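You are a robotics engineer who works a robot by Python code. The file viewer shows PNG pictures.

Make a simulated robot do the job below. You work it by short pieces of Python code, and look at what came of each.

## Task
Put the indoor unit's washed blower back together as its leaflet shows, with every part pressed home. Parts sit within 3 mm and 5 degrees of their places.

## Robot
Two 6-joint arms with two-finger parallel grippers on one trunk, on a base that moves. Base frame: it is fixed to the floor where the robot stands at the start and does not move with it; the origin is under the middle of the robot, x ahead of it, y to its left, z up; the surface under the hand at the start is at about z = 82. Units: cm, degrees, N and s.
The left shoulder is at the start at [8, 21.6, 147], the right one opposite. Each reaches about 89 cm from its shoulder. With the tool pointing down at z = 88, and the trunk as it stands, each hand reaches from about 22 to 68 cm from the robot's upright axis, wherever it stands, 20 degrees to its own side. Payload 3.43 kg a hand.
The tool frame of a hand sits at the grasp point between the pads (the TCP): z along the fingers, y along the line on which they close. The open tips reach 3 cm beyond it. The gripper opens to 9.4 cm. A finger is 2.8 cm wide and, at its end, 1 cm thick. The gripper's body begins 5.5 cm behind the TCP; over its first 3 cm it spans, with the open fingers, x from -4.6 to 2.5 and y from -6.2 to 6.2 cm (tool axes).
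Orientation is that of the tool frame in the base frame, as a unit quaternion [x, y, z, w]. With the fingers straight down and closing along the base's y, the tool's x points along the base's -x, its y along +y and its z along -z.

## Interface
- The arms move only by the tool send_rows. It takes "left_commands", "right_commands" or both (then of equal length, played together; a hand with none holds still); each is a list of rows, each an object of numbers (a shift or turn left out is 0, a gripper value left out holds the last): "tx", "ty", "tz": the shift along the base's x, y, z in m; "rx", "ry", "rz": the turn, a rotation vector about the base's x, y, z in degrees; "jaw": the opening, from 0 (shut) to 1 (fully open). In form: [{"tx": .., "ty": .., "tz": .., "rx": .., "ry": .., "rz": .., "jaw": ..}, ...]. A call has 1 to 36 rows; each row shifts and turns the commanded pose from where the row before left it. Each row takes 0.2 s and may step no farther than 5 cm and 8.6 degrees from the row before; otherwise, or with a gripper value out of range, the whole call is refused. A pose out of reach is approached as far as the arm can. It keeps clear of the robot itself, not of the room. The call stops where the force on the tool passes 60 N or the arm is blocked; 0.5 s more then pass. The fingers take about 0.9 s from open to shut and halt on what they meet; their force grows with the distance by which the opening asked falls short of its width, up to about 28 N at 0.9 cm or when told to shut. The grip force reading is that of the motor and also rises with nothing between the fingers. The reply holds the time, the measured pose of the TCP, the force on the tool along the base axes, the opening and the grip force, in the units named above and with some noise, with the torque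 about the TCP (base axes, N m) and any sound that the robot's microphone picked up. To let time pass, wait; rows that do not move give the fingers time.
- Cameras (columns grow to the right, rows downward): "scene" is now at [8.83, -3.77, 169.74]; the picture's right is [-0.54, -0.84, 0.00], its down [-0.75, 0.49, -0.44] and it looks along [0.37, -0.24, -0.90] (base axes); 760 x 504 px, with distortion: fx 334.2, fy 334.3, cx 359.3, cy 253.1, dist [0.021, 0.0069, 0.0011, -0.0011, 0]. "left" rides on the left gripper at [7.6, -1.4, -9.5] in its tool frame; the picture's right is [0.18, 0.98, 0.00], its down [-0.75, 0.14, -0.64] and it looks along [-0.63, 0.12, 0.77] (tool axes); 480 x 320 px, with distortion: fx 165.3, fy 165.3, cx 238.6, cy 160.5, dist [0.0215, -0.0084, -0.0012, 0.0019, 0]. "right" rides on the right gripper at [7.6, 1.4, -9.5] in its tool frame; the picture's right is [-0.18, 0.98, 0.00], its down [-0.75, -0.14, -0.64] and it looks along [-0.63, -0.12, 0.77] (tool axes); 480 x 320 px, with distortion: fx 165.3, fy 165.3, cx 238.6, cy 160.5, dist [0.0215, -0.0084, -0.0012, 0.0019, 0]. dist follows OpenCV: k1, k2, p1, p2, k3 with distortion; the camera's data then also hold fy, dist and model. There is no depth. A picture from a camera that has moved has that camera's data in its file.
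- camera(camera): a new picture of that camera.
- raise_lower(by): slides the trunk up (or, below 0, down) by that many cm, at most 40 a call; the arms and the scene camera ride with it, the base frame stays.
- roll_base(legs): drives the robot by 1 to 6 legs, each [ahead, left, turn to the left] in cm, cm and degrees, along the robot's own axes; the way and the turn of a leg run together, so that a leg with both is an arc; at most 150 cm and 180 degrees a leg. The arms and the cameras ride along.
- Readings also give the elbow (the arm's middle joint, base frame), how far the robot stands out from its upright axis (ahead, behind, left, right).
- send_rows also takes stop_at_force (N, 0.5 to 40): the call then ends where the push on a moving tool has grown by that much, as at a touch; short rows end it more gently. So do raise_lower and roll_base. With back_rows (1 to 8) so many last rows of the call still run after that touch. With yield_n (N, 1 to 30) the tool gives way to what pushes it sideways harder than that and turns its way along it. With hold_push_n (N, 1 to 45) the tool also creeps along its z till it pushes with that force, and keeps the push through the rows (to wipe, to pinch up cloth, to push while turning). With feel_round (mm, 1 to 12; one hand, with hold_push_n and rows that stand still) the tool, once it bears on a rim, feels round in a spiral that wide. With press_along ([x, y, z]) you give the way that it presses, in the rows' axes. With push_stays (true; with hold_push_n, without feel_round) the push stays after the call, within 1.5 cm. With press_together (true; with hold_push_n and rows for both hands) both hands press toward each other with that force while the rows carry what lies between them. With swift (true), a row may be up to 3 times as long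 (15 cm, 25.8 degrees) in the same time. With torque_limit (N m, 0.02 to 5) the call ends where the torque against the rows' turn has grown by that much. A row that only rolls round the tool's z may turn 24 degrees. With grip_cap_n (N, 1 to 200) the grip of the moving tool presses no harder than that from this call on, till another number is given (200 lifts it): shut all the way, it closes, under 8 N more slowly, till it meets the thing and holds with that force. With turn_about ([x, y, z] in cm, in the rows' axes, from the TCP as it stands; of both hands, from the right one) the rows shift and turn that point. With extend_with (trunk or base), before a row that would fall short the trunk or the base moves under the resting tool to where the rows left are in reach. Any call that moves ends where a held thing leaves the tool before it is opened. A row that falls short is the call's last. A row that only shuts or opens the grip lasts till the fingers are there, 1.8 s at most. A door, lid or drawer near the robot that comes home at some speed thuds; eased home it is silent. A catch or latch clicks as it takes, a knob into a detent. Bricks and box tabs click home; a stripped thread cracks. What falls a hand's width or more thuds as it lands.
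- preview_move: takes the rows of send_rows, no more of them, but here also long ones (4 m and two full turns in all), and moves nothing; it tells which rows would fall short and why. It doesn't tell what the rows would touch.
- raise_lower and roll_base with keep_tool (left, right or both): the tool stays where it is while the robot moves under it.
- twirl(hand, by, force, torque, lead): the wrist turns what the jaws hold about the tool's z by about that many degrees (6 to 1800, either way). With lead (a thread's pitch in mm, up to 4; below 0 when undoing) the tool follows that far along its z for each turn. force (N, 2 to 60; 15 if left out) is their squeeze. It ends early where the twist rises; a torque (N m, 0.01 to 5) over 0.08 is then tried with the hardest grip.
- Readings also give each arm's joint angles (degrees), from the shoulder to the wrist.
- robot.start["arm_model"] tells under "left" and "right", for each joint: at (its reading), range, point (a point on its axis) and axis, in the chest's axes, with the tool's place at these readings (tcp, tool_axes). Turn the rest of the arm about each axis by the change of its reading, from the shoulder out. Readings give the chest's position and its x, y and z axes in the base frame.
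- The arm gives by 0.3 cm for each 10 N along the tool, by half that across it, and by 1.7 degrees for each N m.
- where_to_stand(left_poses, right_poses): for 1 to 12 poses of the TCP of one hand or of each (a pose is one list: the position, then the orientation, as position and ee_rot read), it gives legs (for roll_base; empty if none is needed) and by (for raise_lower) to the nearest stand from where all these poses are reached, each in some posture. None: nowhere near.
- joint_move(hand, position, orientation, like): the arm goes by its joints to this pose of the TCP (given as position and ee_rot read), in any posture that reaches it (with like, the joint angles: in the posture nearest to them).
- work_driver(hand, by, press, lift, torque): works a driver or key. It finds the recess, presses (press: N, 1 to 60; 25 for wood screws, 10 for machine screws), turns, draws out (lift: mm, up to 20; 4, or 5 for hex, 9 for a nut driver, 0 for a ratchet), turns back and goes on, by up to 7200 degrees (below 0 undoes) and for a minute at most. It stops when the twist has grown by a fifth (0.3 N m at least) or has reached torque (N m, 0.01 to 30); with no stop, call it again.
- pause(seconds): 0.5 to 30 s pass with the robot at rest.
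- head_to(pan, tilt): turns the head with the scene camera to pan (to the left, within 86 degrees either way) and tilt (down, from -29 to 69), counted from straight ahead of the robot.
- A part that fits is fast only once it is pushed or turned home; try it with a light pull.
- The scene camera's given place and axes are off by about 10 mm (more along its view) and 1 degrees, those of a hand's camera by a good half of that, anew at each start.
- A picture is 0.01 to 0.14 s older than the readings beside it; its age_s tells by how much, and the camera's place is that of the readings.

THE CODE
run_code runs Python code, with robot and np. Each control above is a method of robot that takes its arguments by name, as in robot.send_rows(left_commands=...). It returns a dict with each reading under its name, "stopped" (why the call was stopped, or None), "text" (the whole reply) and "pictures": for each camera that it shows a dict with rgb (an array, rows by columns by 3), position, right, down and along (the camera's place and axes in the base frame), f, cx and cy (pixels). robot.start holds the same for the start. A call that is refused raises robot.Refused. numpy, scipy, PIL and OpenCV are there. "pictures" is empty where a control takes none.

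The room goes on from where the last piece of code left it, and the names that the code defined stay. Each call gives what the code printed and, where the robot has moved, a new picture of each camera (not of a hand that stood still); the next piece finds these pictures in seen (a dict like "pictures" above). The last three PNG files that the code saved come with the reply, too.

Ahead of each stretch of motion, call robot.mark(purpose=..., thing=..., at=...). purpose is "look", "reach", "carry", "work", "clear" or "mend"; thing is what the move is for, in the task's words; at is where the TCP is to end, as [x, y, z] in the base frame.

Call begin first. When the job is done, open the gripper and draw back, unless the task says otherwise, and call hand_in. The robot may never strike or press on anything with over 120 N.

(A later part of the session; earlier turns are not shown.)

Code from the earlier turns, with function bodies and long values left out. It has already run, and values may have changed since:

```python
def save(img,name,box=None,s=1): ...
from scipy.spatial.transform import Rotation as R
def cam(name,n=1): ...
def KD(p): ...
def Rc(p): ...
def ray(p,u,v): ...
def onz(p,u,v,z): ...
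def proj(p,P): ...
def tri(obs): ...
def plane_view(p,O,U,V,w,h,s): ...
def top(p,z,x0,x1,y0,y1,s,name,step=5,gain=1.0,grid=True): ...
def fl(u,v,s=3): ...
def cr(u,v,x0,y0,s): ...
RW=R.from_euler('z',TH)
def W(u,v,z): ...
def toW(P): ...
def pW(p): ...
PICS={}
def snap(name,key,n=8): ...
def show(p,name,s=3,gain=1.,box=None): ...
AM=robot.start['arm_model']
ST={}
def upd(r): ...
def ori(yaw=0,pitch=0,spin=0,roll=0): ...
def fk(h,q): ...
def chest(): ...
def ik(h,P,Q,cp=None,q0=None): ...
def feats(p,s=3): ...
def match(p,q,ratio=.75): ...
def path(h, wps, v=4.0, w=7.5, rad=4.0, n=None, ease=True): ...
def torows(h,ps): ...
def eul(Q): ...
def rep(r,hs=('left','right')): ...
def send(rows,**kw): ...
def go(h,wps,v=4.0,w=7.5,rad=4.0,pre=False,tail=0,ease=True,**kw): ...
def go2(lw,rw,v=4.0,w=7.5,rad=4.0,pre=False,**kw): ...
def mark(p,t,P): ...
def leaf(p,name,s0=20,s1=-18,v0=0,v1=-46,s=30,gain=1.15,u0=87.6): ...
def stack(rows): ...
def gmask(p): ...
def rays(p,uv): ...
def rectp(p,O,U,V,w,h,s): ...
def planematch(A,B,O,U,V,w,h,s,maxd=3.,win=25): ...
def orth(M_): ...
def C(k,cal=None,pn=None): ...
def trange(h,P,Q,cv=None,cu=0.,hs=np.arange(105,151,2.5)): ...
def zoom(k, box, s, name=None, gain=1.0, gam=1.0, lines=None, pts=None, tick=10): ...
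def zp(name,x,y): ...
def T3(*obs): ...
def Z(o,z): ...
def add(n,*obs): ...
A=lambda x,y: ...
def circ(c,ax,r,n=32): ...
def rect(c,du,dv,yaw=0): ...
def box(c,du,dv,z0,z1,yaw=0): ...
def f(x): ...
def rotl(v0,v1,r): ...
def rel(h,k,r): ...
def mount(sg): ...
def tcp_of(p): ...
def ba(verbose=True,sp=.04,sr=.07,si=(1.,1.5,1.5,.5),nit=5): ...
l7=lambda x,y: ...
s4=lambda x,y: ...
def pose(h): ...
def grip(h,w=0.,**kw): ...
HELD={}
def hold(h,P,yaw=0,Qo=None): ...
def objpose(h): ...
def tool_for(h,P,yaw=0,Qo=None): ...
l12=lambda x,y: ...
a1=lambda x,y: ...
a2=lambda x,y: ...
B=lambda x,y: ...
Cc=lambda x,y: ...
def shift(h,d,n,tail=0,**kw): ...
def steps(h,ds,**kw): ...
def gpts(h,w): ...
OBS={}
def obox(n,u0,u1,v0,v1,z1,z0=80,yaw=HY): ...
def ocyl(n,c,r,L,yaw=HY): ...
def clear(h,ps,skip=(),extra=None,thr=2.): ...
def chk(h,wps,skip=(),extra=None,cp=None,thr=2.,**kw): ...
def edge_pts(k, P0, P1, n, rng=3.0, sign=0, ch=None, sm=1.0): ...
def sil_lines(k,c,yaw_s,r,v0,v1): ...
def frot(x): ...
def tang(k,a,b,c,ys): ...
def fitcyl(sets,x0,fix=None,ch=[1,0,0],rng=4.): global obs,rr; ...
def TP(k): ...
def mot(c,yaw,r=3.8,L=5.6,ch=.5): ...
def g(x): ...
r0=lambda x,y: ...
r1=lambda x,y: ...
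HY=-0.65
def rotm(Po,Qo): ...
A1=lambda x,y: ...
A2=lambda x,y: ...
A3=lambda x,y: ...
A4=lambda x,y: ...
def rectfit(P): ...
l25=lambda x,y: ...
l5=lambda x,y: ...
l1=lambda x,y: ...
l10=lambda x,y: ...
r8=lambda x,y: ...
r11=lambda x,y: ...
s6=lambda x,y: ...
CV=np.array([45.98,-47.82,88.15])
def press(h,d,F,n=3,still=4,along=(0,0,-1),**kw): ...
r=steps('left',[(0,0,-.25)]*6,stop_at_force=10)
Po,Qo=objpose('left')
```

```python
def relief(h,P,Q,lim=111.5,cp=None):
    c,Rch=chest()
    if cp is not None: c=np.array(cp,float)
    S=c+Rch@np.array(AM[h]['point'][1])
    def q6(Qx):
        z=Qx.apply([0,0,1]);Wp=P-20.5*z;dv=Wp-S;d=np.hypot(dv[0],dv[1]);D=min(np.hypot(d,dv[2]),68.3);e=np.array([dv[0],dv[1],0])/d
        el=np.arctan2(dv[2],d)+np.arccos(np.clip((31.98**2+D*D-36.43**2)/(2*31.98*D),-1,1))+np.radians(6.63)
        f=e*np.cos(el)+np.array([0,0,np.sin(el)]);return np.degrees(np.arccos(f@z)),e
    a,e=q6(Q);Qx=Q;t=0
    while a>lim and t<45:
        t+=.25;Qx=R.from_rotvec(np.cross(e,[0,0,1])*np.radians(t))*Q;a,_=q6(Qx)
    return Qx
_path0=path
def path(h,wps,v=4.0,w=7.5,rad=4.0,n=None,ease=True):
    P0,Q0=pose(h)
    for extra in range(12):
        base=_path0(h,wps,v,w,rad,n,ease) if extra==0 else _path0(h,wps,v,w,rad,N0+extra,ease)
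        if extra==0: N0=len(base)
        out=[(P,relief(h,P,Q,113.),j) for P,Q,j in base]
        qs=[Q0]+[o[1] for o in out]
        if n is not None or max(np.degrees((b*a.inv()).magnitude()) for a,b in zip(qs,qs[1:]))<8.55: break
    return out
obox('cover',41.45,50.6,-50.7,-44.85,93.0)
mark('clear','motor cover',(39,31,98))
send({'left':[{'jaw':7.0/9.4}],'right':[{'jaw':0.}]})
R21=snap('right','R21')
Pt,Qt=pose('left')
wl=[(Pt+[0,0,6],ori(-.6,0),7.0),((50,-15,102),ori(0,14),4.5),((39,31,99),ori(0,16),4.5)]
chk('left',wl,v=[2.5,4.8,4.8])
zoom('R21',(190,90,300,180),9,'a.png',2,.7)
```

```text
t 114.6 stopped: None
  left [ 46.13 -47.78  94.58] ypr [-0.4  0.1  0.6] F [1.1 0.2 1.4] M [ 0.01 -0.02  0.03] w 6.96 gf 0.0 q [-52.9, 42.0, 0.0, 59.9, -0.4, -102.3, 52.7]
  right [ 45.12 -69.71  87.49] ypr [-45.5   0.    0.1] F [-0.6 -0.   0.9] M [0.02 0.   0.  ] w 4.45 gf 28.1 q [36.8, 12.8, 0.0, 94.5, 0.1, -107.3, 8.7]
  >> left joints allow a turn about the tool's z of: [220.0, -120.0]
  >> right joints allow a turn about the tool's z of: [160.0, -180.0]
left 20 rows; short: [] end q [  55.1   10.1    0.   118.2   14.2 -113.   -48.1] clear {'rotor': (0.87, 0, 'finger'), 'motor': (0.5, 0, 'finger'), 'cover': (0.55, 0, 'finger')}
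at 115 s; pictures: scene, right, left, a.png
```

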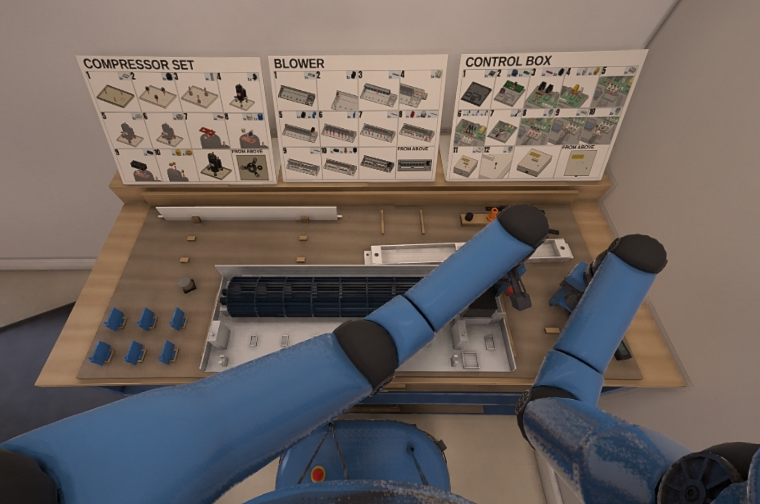

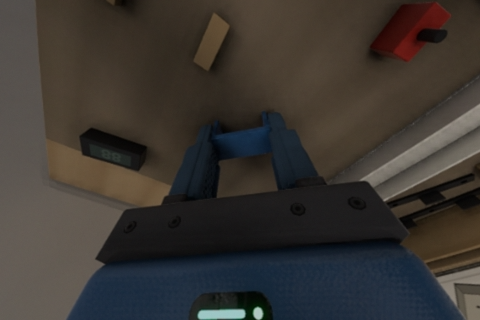

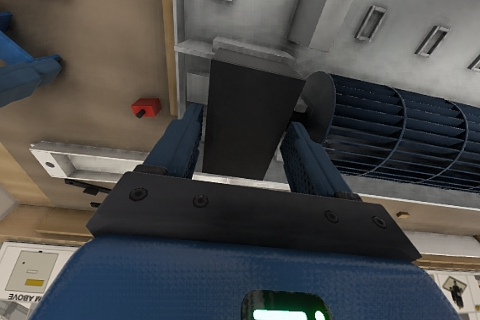

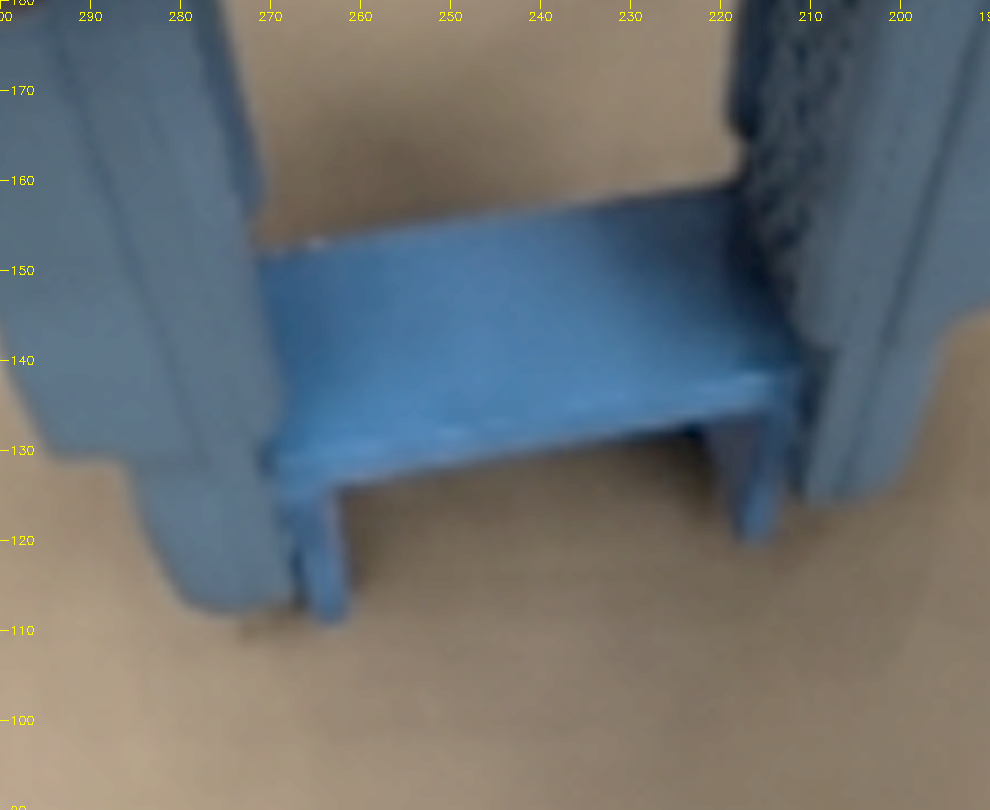

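```python
Pt,Qt=pose('right')
for xy,z in[((309,622),83.15),((773,540),83.15),((300,255),86.35),((700,188),86.35),((300,453),86.35),((750,376),86.35)]: print(Qt.inv().apply(Z(zp('a.png',*xy),z)-Pt).round(2))
P=Pt+Qt.apply([.1,0,0]);hold('right',(P[0],P[1],83.15),eul(Qt)[0]+90)
CL=np.array([46.62,7.72,87.0])
Ph,Qh=tool_for('right',CL+[0,0,7.0],HY)
OBS.pop('clip')
kp=np.array([(a,b,z) for a in(-2.25,2.25) for b in(-1.12,1.12) for z in(0,3.2)])
wr=[(Pt+[1,2,12],ori(-48,0)),((52,-25,102),ori(-68,0)),(Ph+[0,-3,1.3],Qh),(Ph,Qh)]
wl=[(pose('left')[0]+[0,0,6],ori(-.6,0),7.0),((50,-15,102),ori(0,14),4.5),((39,33,99),ori(0,16),4.5)]
vl,vr=[2.5,4.8,4.8],[3,4.8,4.8,2.5]
chk('right',wr,extra=kp,v=vr)
n=max(len(path('left',wl,vl)),len(path('right',wr,vr)))
a=path('left',wl,vl,n=n);b=path('right',wr,vr,n=n);print([round(float(np.linalg.norm(x[0]-y[0]))) for x,y in zip(a,b)])
go2(wl,wr,v=(vl,vr),pre=True)
```

```text
[1.   2.36 4.34]
[ 1.04 -2.35  4.34]
[-1.02  1.88  1.14]
[-1.08 -1.89  1.14]
[1.02 2.05 1.14]
[ 1.02 -1.77  1.14]
right 22 rows; short: [] end q [-55.4  52.3   0.   47.   -0.1 -99.3 145.9] clear {'table': (0.68, 0, 'held'), 'rotor': (1.23, 21, 'held')}
[23, 22, 23, 26, 27, 27, 26, 26, 26, 26, 25, 25, 25, 25, 25, 24, 24, 24, 24, 24, 25, 27]
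22 right hand would fall short: row 22 (row 22: the arm would meet the robot's body; short by 1.3 cm and 0.0 degrees; no clear posture reaches the last pose from here; with extend_with the robot looks for a place from which the rows are in reach)
at 115 s; pictures: scene
```

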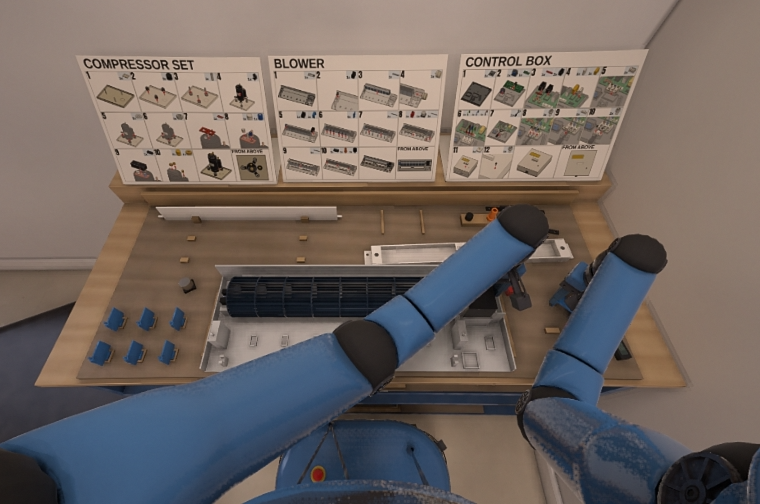

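```python
def prev(d):
    rows={h:torows(h,[(np.array(P,float),Q,None) for P,Q in ps]) for h,ps in d.items()}
    return robot.preview_move(**{h+'_commands':x for h,x in rows.items()})['text']
for lv in [(39,33,99),(33,45,102)]:
    print(lv,prev({'left':[((50,-40,103),ori(0,14)),(lv,ori(0,22)),(lv,ori(0,22)),(lv,ori(0,22))],'right':[((46,-68,100),ori(-48,18)),((52,-25,102),ori(-68,18)),(Ph,Qh),(Ph-[0,0,7],Qh)]}))
print(robot.where_to_stand(right_poses=[list(W(*(Ph-[0,0,z])))+list((RW*Qh).as_quat()) for z in(0,7)]))
for P in [(37.7,-23.4,88.5),(37.7,-30.5,88.5),(37.6,-37.3,88.5),(33.2,-46.3,87)]:
    print(P,prev({'left':[((46,-45,103),ori(0,14)),(P,ori(0,3))]}))
```

```text
(39, 33, 99) left hand would fall short: row 2 (row 2: joint 5 at its end (1 is at the shoulder); short by 70.3 cm and 7.0 degrees; another posture of the arm reaches the last pose; with extend_with the robot looks for a place from which the rows are in reach)
right hand would fall short: row 2, 3, 4 (row 2: joint 5 at its end (1 is at the shoulder); short by 36.8 cm and 17.0 degrees; no clear posture reaches the last pose from here; with extend_with the robot looks for a place from which the rows are in reach)
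(33, 45, 102) left hand would fall short: row 2, 3, 4 (row 2: joint 5 at its end (1 is at the shoulder); short by 83.8 cm and 8.0 degrees; another posture of the arm reaches the last pose; with extend_with the robot looks for a place from which the rows are in reach)
right hand would fall short: row 2, 3, 4 (row 2: joint 5 at its end (1 is at the shoulder); short by 36.2 cm and 17.0 degrees; no clear posture reaches the last pose from here; with extend_with the robot looks for a place from which the rows are in reach)
{'stopped': None, 'text': 'legs: [[-7.5, 15.0, 0.0], [0.0, 0.0, 30.0]]\nby: 10.0', 'legs': [[-7.5, 15.0, 0.0], [0.0, 0.0, 30.0]], 'by': 10.0, 'pictures': {}}
(37.7, -23.4, 88.5) every row is in reach
(37.7, -30.5, 88.5) every row is in reach
(37.6, -37.3, 88.5) every row is in reach
(33.2, -46.3, 87) left hand would fall short: row 2 (row 2: the arm would meet the robot's body; short by 17.0 cm and 9.0 degrees; no clear posture reaches the last pose from here; it does with the base -10.0 cm ahead and 0.0 to the left; it does with the tool turned by [-17.0, 25.0, -1.0] degrees about the base axes; with extend_with the robot looks for a place from which the rows are in reach)
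at 115 s; pictures: scene
```

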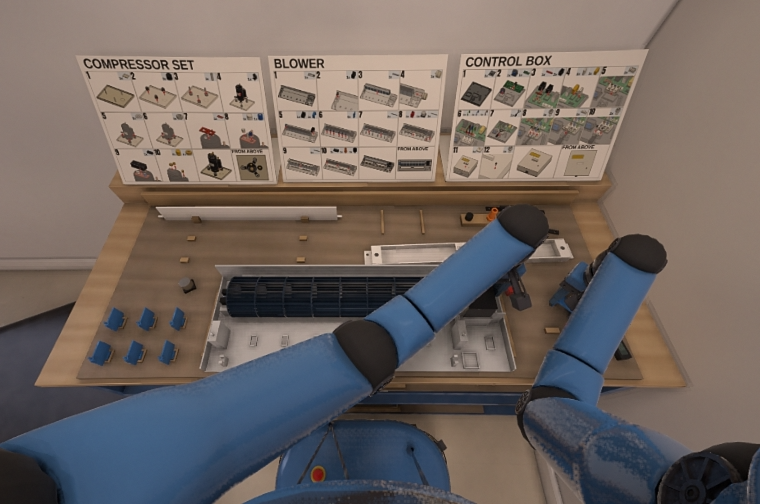

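```python
for P in [(37.6,-38.5,88.5),(37.6,-40,88.5),(37.6,-42,88.5),(37.6,-45,88.5),(33.2,-46.3,87),(46,-52,99),(46,-55,99)]:
    w=[((46,-45,101),ori(0,0)),((P[0],P[1],97),ori(0,0)),(P,ori(0,0))]
    rows=torows('left',path('left',w));t=robot.preview_move(left_commands=rows)['text']
    print(P,ik('left',P,relief('left',np.array(P),ori(),113))[0][:2],len(rows),t[:170])
```

```text
(37.6, -38.5, 88.5) [-54.4  18. ] 8 every row is in reach
(37.6, -40, 88.5) [-55.4  19.9] 7 every row is in reach
(37.6, -42, 88.5) [-56.7  22.7] 7 every row is in reach
(37.6, -45, 88.5) [-58.6  27. ] 7 left hand would fall short: row 5, 7 (row 5: the arm would meet the robot's body; short by 3.3 cm and 3.0 degrees; no clear posture reaches the last pose from here; it do
(33.2, -46.3, 87) [-63.6  25.1] 8 left hand would fall short: row 4, 5, 6, 7, 8 (row 4: the arm would meet the robot's body; short by 1.7 cm and 0.0 degrees; no clear posture reaches the last pose from he
(46, -52, 99) [-55.3  50.2] 5 left hand would fall short: row 4, 5 (row 4: the arm would meet the robot's body; short by 0.4 cm and 0.0 degrees; no clear posture reaches the last pose from here; it do
(46, -55, 99) [-56.8  57.5] 6 left hand would fall short: row 4, 5, 6 (row 4: the arm would meet the robot's body; short by 0.4 cm and 0.0 degrees; no clear posture reaches the last pose from here; it
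at 115 s; pictures: scene
```

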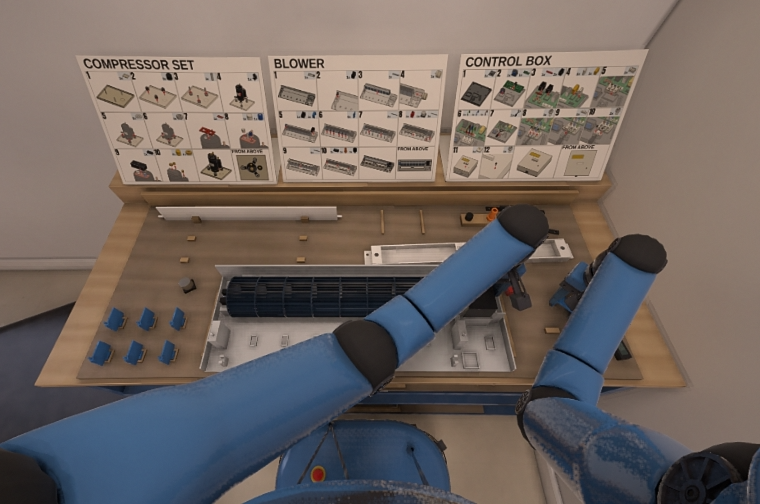

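```python
Pt,Qt=pose('right')
wr=[(Pt+[1,2,12],ori(-48,0)),((52,-25,102),ori(-68,0)),(Ph+[0,-3.0,1.0],Qh)]
wl=[(pose('left')[0]+[0,0,6],ori(-.6,0),7.0),((50,-15,102),ori(0,14),4.5),((39,29,99),ori(0,16),4.5)]
vl,vr=[2.5,4.8,4.8],[3,4.8,4.5]
chk('right',wr,extra=kp,v=vr)
n=max(len(path('left',wl,vl)),len(path('right',wr,vr)))
a=path('left',wl,vl,n=n);b=path('right',wr,vr,n=n);print([round(float(np.linalg.norm(x[0]-y[0]))) for x,y in zip(a,b)])
rows={'left':torows('left',a),'right':torows('right',b)}
t=robot.preview_move(left_commands=rows['left'],right_commands=rows['right'])['text'];print(t)
if t.startswith('every'):
    mark('carry','bearing cap',tool_for('right',CL,HY)[0])
    send(rows)
    r=robot.roll_base(legs=[[0,3.2,0]]);upd(r);rep(r);print(chest())
    Po,Qo=objpose('right');print(Po,Qo.as_euler('ZYX',degrees=True))
    R22=snap('right','R22');L33=snap('left','L33');S23=snap('scene','S23')
    ls=box(Po,4.5,2.2,Po[2],Po[2]+3.2,HY)+box((46.62,7.7),3,2,87.85,89.6,HY)+[rect((46.6,7.66,87.85),3.8,2.7,HY)]
    zoom('R22',(180,40,310,170),8,'a.png',2,.7,lines=ls)
```

```text
right 21 rows; short: [] end q [ -53.8   46.7    0.    59.7   -0.1 -106.3  144.2] clear {'table': (0.68, 0, 'held'), 'rotor': (1.9, 20, 'held')}
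[23, 22, 23, 26, 27, 27, 26, 26, 26, 26, 25, 25, 25, 25, 25, 25, 25, 25, 25, 26, 26]
every row is in reach
t 120.0 stopped: None
  left [39.24 29.09 98.65] ypr [-1.6 19.4  4.6] F [0.1 0.1 0.5] M [-0.03 -0.01 -0.01] w 4.61 gf 0.1 q [53.5, 7.6, 0.0, 120.8, 14.1, -112.4, -46.8]
  right [46.54  4.21 99.63] ypr [-90.5  -0.1   0.1] F [-0.4  0.3  0.4] M [-0.04 -0.05 -0.05] w 4.45 gf 28.4 q [-53.8, 46.1, 0.0, 61.2, -0.1, -107.2, 144.2]
  >> left joints allow a turn about the tool's z of: [120.0, -210.0]
  >> right joints allow a turn about the tool's z of: [20.0, -310.0]
t 121.5 stopped: None
  left [39.12 32.62 98.56] ypr [-1.6 19.4  4.5] F [ 0.6 -0.4  0.3] M [-0.01 -0.03 -0.01] w 4.61 gf 0.1 q [53.5, 7.6, 0.0, 120.8, 14.1, -112.4, -46.8]
  right [46.66  7.95 99.41] ypr [-90.4   0.1   0.2] F [-0.1 -1.2 -0.1] M [-0.    0.02 -0.01] w 4.45 gf 27.5 q [-53.8, 46.1, 0.0, 61.2, -0.1, -107.3, 144.2]
(array([  2.85629198, -18.86900623, 136.68      ]), array([[ 0.99997972,  0.00409502,  0.00033611],
       [-0.00409502,  0.99997972,  0.00250739],
       [-0.0003    , -0.0025    ,  1.        ]]))
[46.66994756  8.0463866  95.06796734] [-0.34923867 -0.09639296 -0.07839625]
at 122 s; pictures: scene, right, left, a.png
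```

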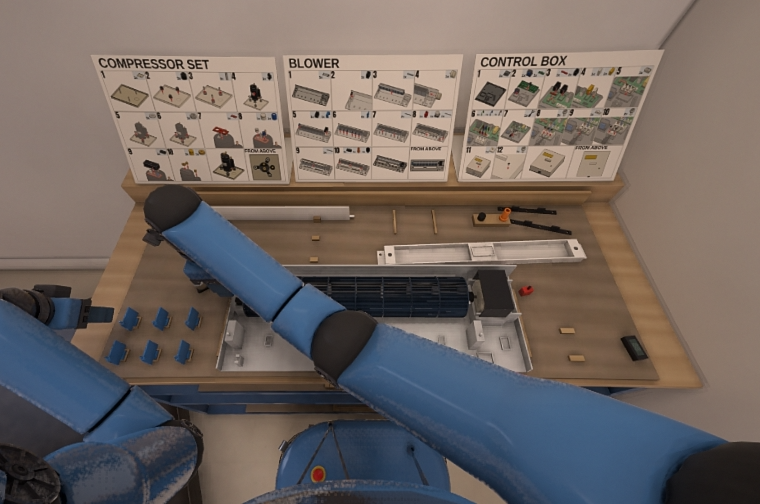

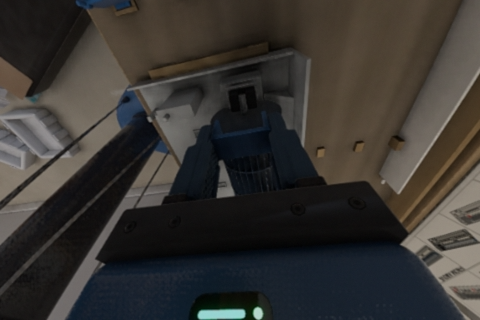

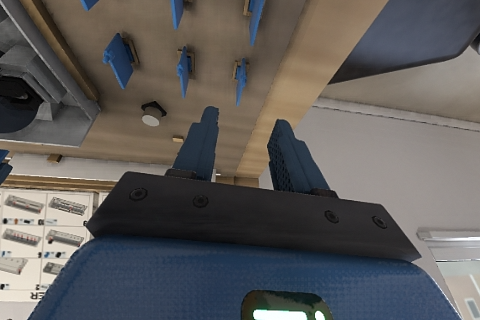

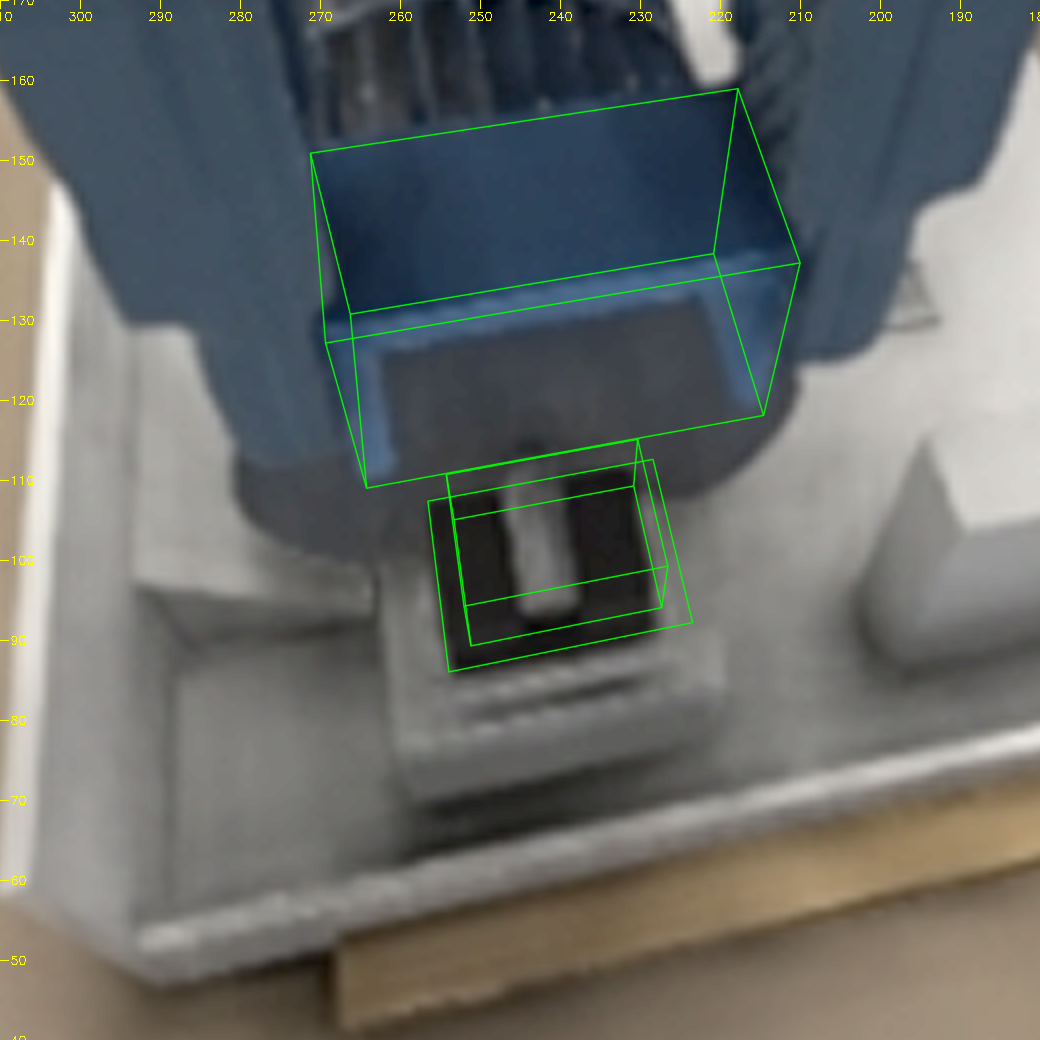

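```python
HELD['right']=(HELD['right'][0]*[0,1,1],HELD['right'][1])
R22=snap('right','R22',10)
zoom('R22',(212,65,272,125),16,'a.png',2.2,.8,tick=5)
print(objpose('right')[0])
```

```text
[46.66929087  7.94571492 95.06812065]
at 122 s; pictures: a.png
```

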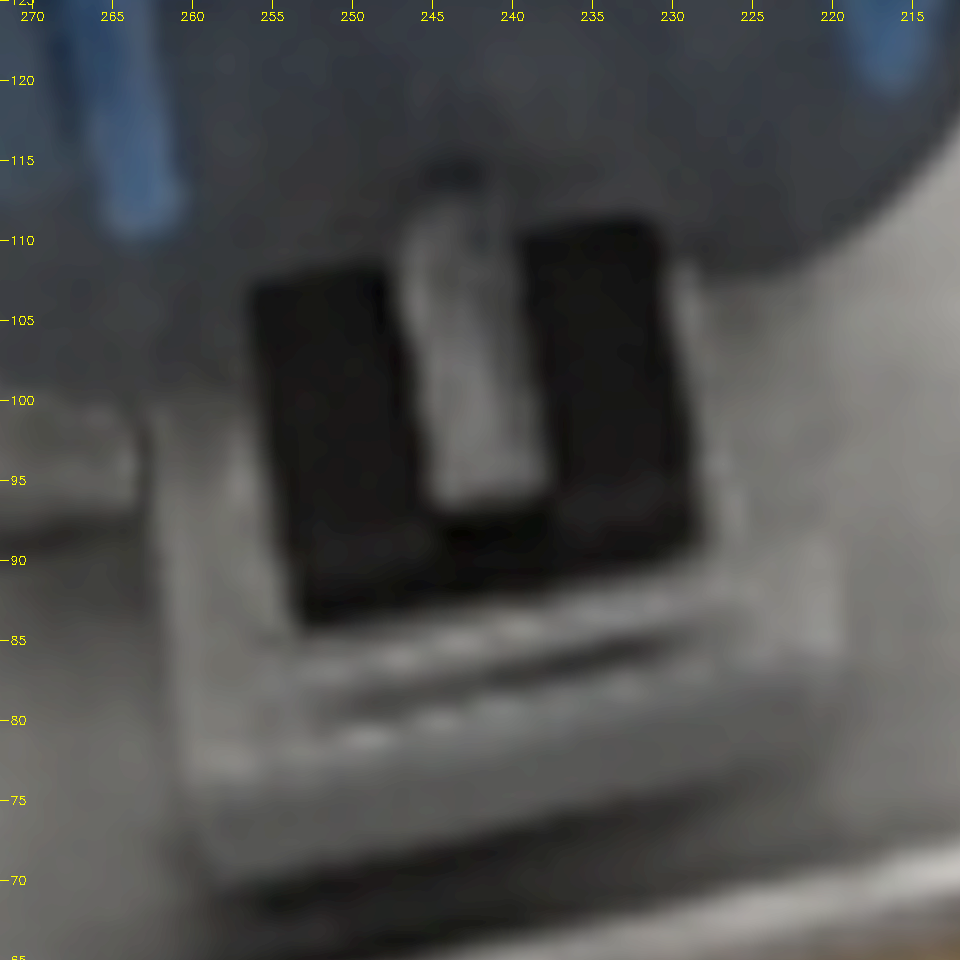

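```python
for xy,z in[((245,283),89.6),((660,210),89.6),((297,630),87.85),((708,558),87.85),((190,788),87.0),((845,665),87.0)]: print(Z(zp('a.png',*xy),z))
print(ST['chest axes'],PICS['R22']['position'],pose('right')[0])
```

```text
[48.45  7.05 89.6 ]
[45.25  7.12 89.6 ]
[48.46  9.05 87.85]
[45.29  9.17 87.85]
[49.43  9.75 87.  ]
[44.34  9.9  87.  ]
[[0.9815, -0.1914, -0.0003], [0.1914, 0.9815, -0.0025], [0.0008, 0.0024, 1.0]] [ 48.09290003  15.57763355 108.88      ] [46.66203135  7.95237051 99.40736159]
at 122 s; pictures: none, as the robot has not moved
```

```python
steps('right',[(0.02,.1,-.4)]+[(0,0,-.5)]*8+[(0,0,-.3),(0,0,0),(0,0,0)],stop_at_force=4)
Po,Qo=objpose('right');print(Po,Qo.as_euler('ZYX',degrees=True),chest())
R23=snap('right','R23',10)
zoom('R23',(200,75,285,165),11,'a.png',2.2,.8,tick=5)
```

```text
t 124.1 stopped: None
  right [46.66  7.65 94.9 ] ypr [-90.6  -0.1   0.1] F [-0.4 -0.7 -0.3] M [ 0.   -0.01  0.02] w 4.45 gf 28.2 q [-53.8, 45.1, 0.0, 54.7, -0.1, -99.7, 144.2]
  >> right joints allow a turn about the tool's z of: [20.0, -310.0]
[46.65794501  7.6503131  90.56063254] [-0.59196506  0.00094955  0.07079219] (array([  2.81989908, -19.21189916, 136.54      ]), array([[ 0.99995644,  0.00450667,  0.00017772],
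       [-0.00450667,  0.99995644,  0.0001357 ],
       [-0.0002    , -0.0001    ,  1.        ]]))
at 124 s; pictures: scene, right, a.png
```

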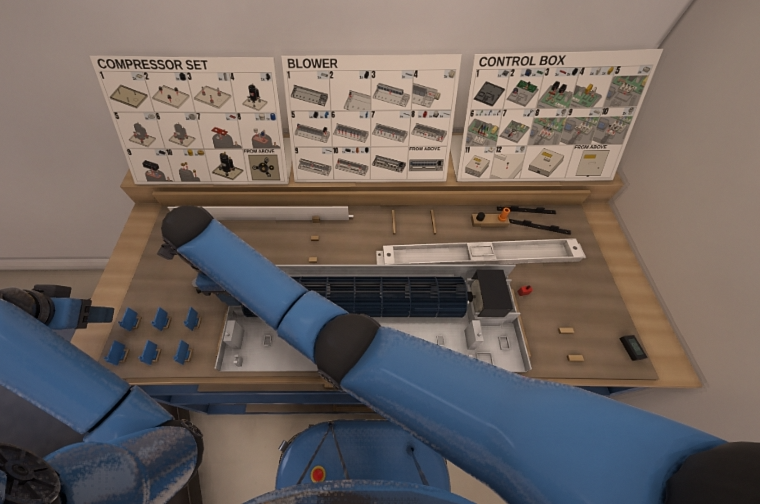

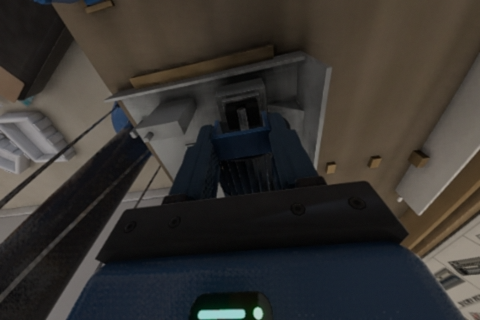

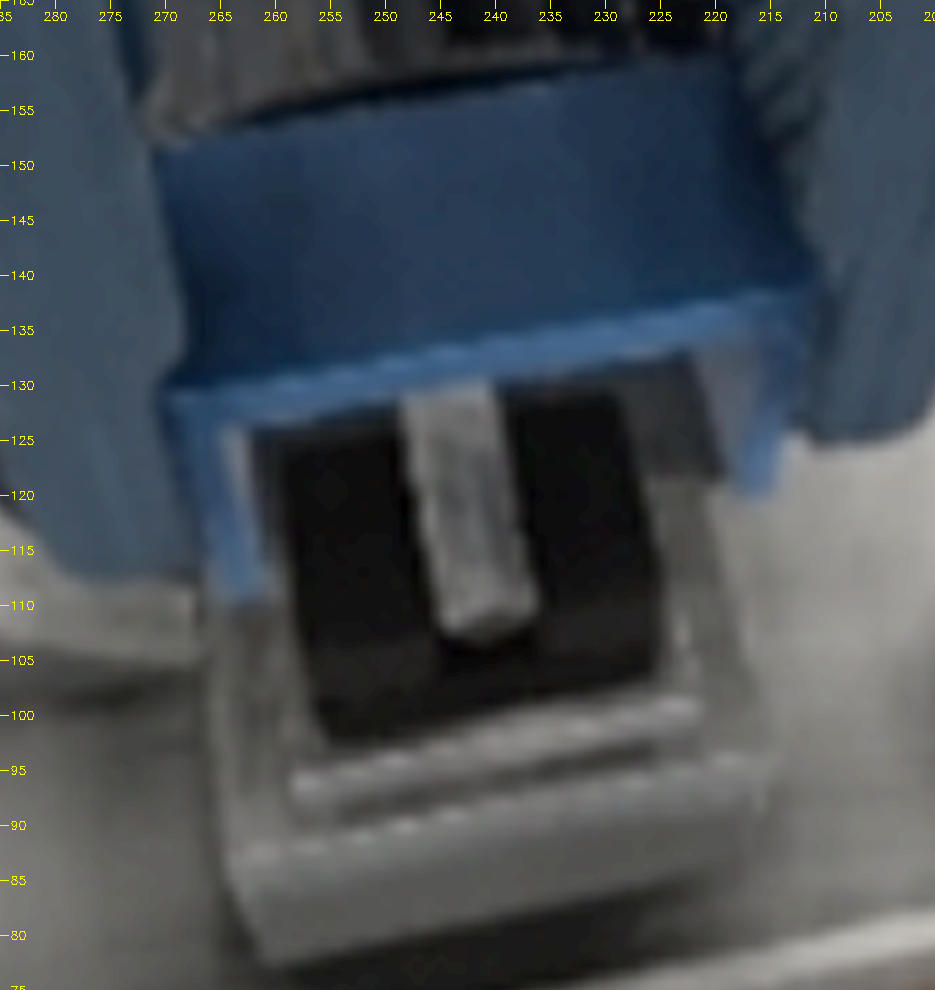

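```python
for n,xy,z in[('leg far in',(264,598),Po[2]),('leg far out',(220,604),Po[2]),('leg near in',(736,497),Po[2]),('leg near out',(777,492),Po[2]),('rim far',(289,799),87.85),('rim near',(703,719),87.85),('brg far',(326,745),87.85),('brg near',(657,680),87.85),('ped far',(226,862),87.0),('ped near',(778,758),87.0)]: print(n,Z(zp('a.png',*xy),z))
```

```text
leg far in [48.63  8.73 90.56]
leg far out [48.98  8.71 90.56]
leg near in [44.69  8.66 90.56]
leg near out [44.34  8.69 90.56]
rim far [48.76  9.39 87.85]
rim near [44.97  9.46 87.85]
brg far [48.37  8.99 87.85]
brg near [45.29  9.03 87.85]
ped far [49.43  9.54 87.  ]
ped near [44.22  9.67 87.  ]
at 124 s; pictures: none, as the robot has not moved
```

```python
steps('right',[(.09,.15,-.4),(.09,.15,-.5)]+[(0,0,-.5)]*2+[(0,0,-.4),(0,0,0),(0,0,0)],stop_at_force=4)
Po,Qo=objpose('right');print(Po,Qo.as_euler('ZYX',degrees=True))
R24=snap('right','R24',10)
zoom('R24',(200,80,285,140),14,'a.png',2.2,.8,tick=5)
```

```text
t 125.7 stopped: None
  right [46.77  7.96 92.4 ] ypr [-90.4  -0.1   0.1] F [-0.7 -0.1 -0.3] M [-0.01 -0.01  0.02] w 4.45 gf 27.4 q [-53.9, 46.0, 0.0, 48.6, -0.1, -94.5, 144.3]
  >> right joints allow a turn about the tool's z of: [20.0, -310.0]
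[46.77861404  7.96967337 88.05733497] [-0.39201293 -0.0522508   0.08588817]
at 126 s; pictures: scene, right, a.png
```

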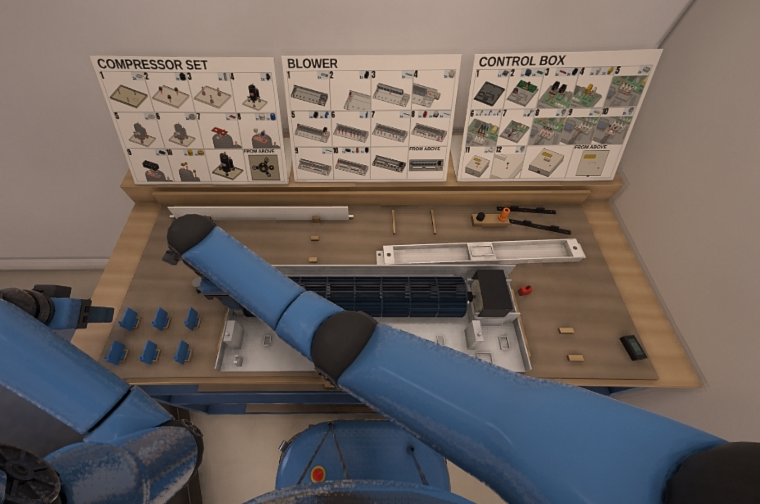

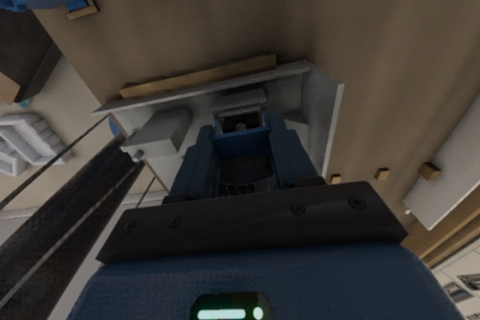

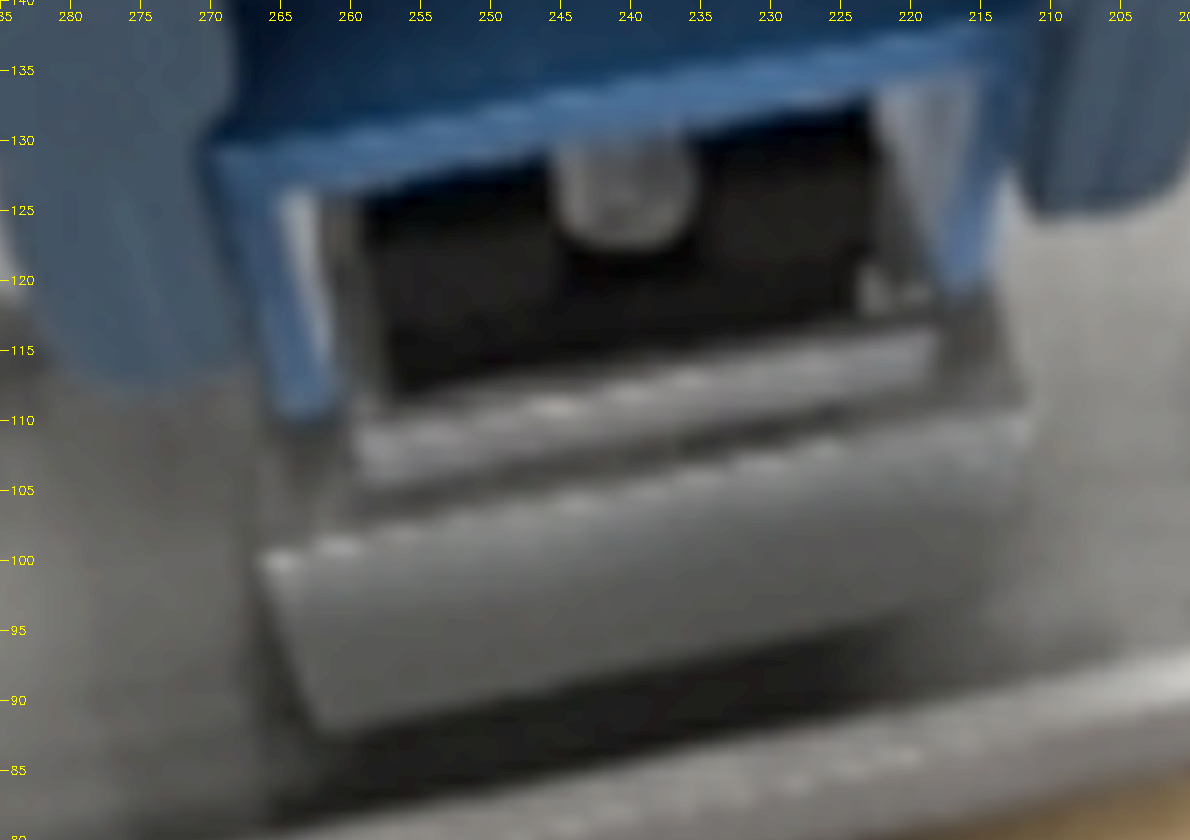

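```python
mark('work','bearing cap',tool_for('right',CL,HY)[0])
steps('right',[(0,0,-.25)]*8,stop_at_force=14)
Po,Qo=objpose('right');print(Po,Qo.as_euler('ZYX',degrees=True))
R25=snap('right','R25',10)
zoom('R25',(200,90,285,165),12,'a.png',2.2,.8,tick=5)
```

```text
t 128.0 stopped: stopped in row 8 (right hand): the force on the tool changed by as much as was asked; the commanded pose now lies on the row's line, as far along as the tool got
  right [46.71  8.08 91.48] ypr [-90.4  -0.    0. ] F [ 0.3 -0.1  0.7] M [-0.11 -0.02 -0.01] w 4.45 gf 27.8 q [-53.9, 46.3, 0.0, 46.2, -0.1, -92.5, 144.3]
  >> right joints allow a turn about the tool's z of: [20.0, -310.0]
  >> heard: snap
  >> stopped in row 8 (right hand): the force on the tool changed by as much as was asked; the commanded pose now lies on the row's line, as far along as the tool got
[46.70788524  8.07929251 87.13801802] [-0.42521947  0.0397803   0.02235899]
at 128 s; pictures: scene, right, a.png
```

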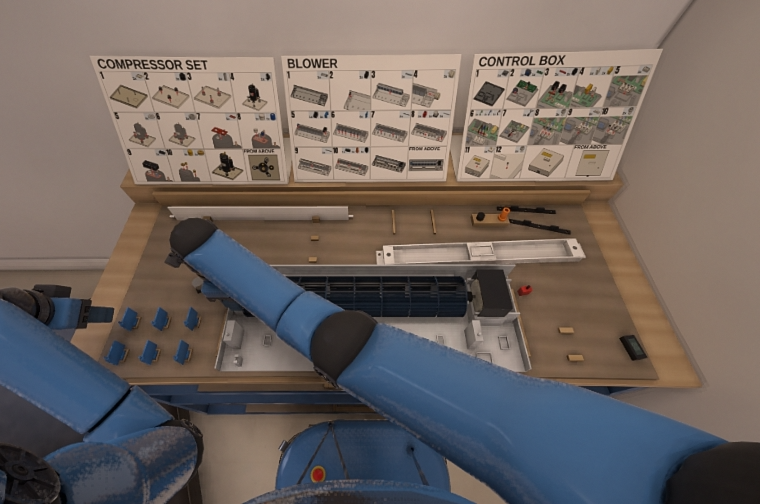

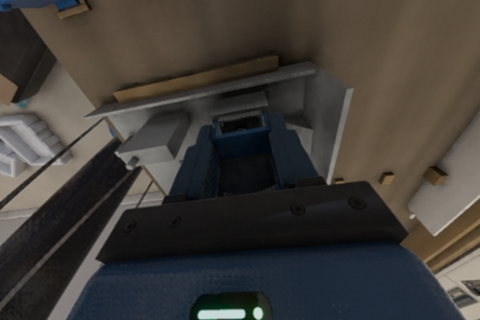

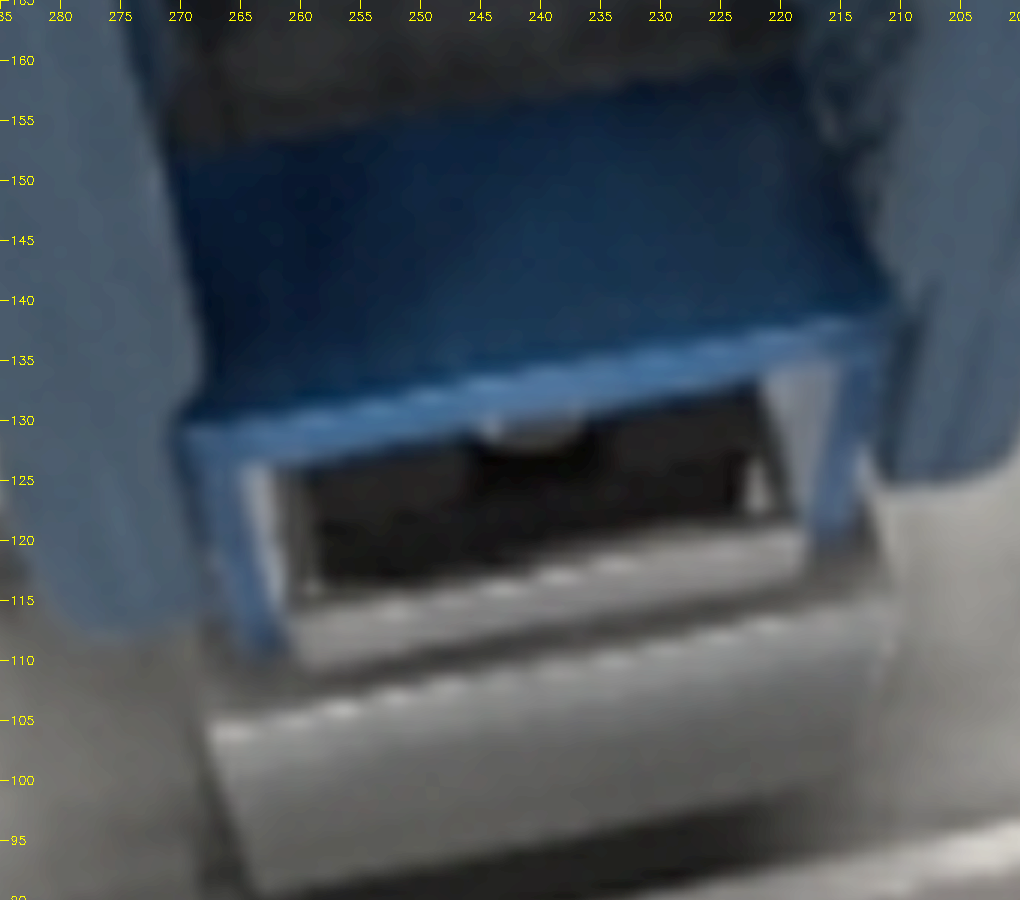

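```python
mark('clear','bearing cap',(62,-62,105))
grip('right',5.8)
L33=snap('left','L33',10);S24=snap('scene','S24',10)
zoom('L33',(90,0,280,110),8,'a.png',1.3,.8)
zoom('L16',(355,25,480,150),9,'b.png',1.3,.8)
zoom('S24',(95,298,210,372),12,'c.png',1.4,.8,tick=5)
```

```text
t 128.8 stopped: None
  right [46.89  8.06 91.4 ] ypr [-90.5   0.1   0.1] F [ 0.4 -0.2 -0.3] M [ 0.   -0.01 -0.01] w 5.79 gf 0.0 q [-53.9, 46.3, 0.0, 46.0, -0.1, -92.4, 144.3]
  >> right joints allow a turn about the tool's z of: [20.0, -310.0]
at 129 s; pictures: scene, right, a.png, b.png, c.png
```

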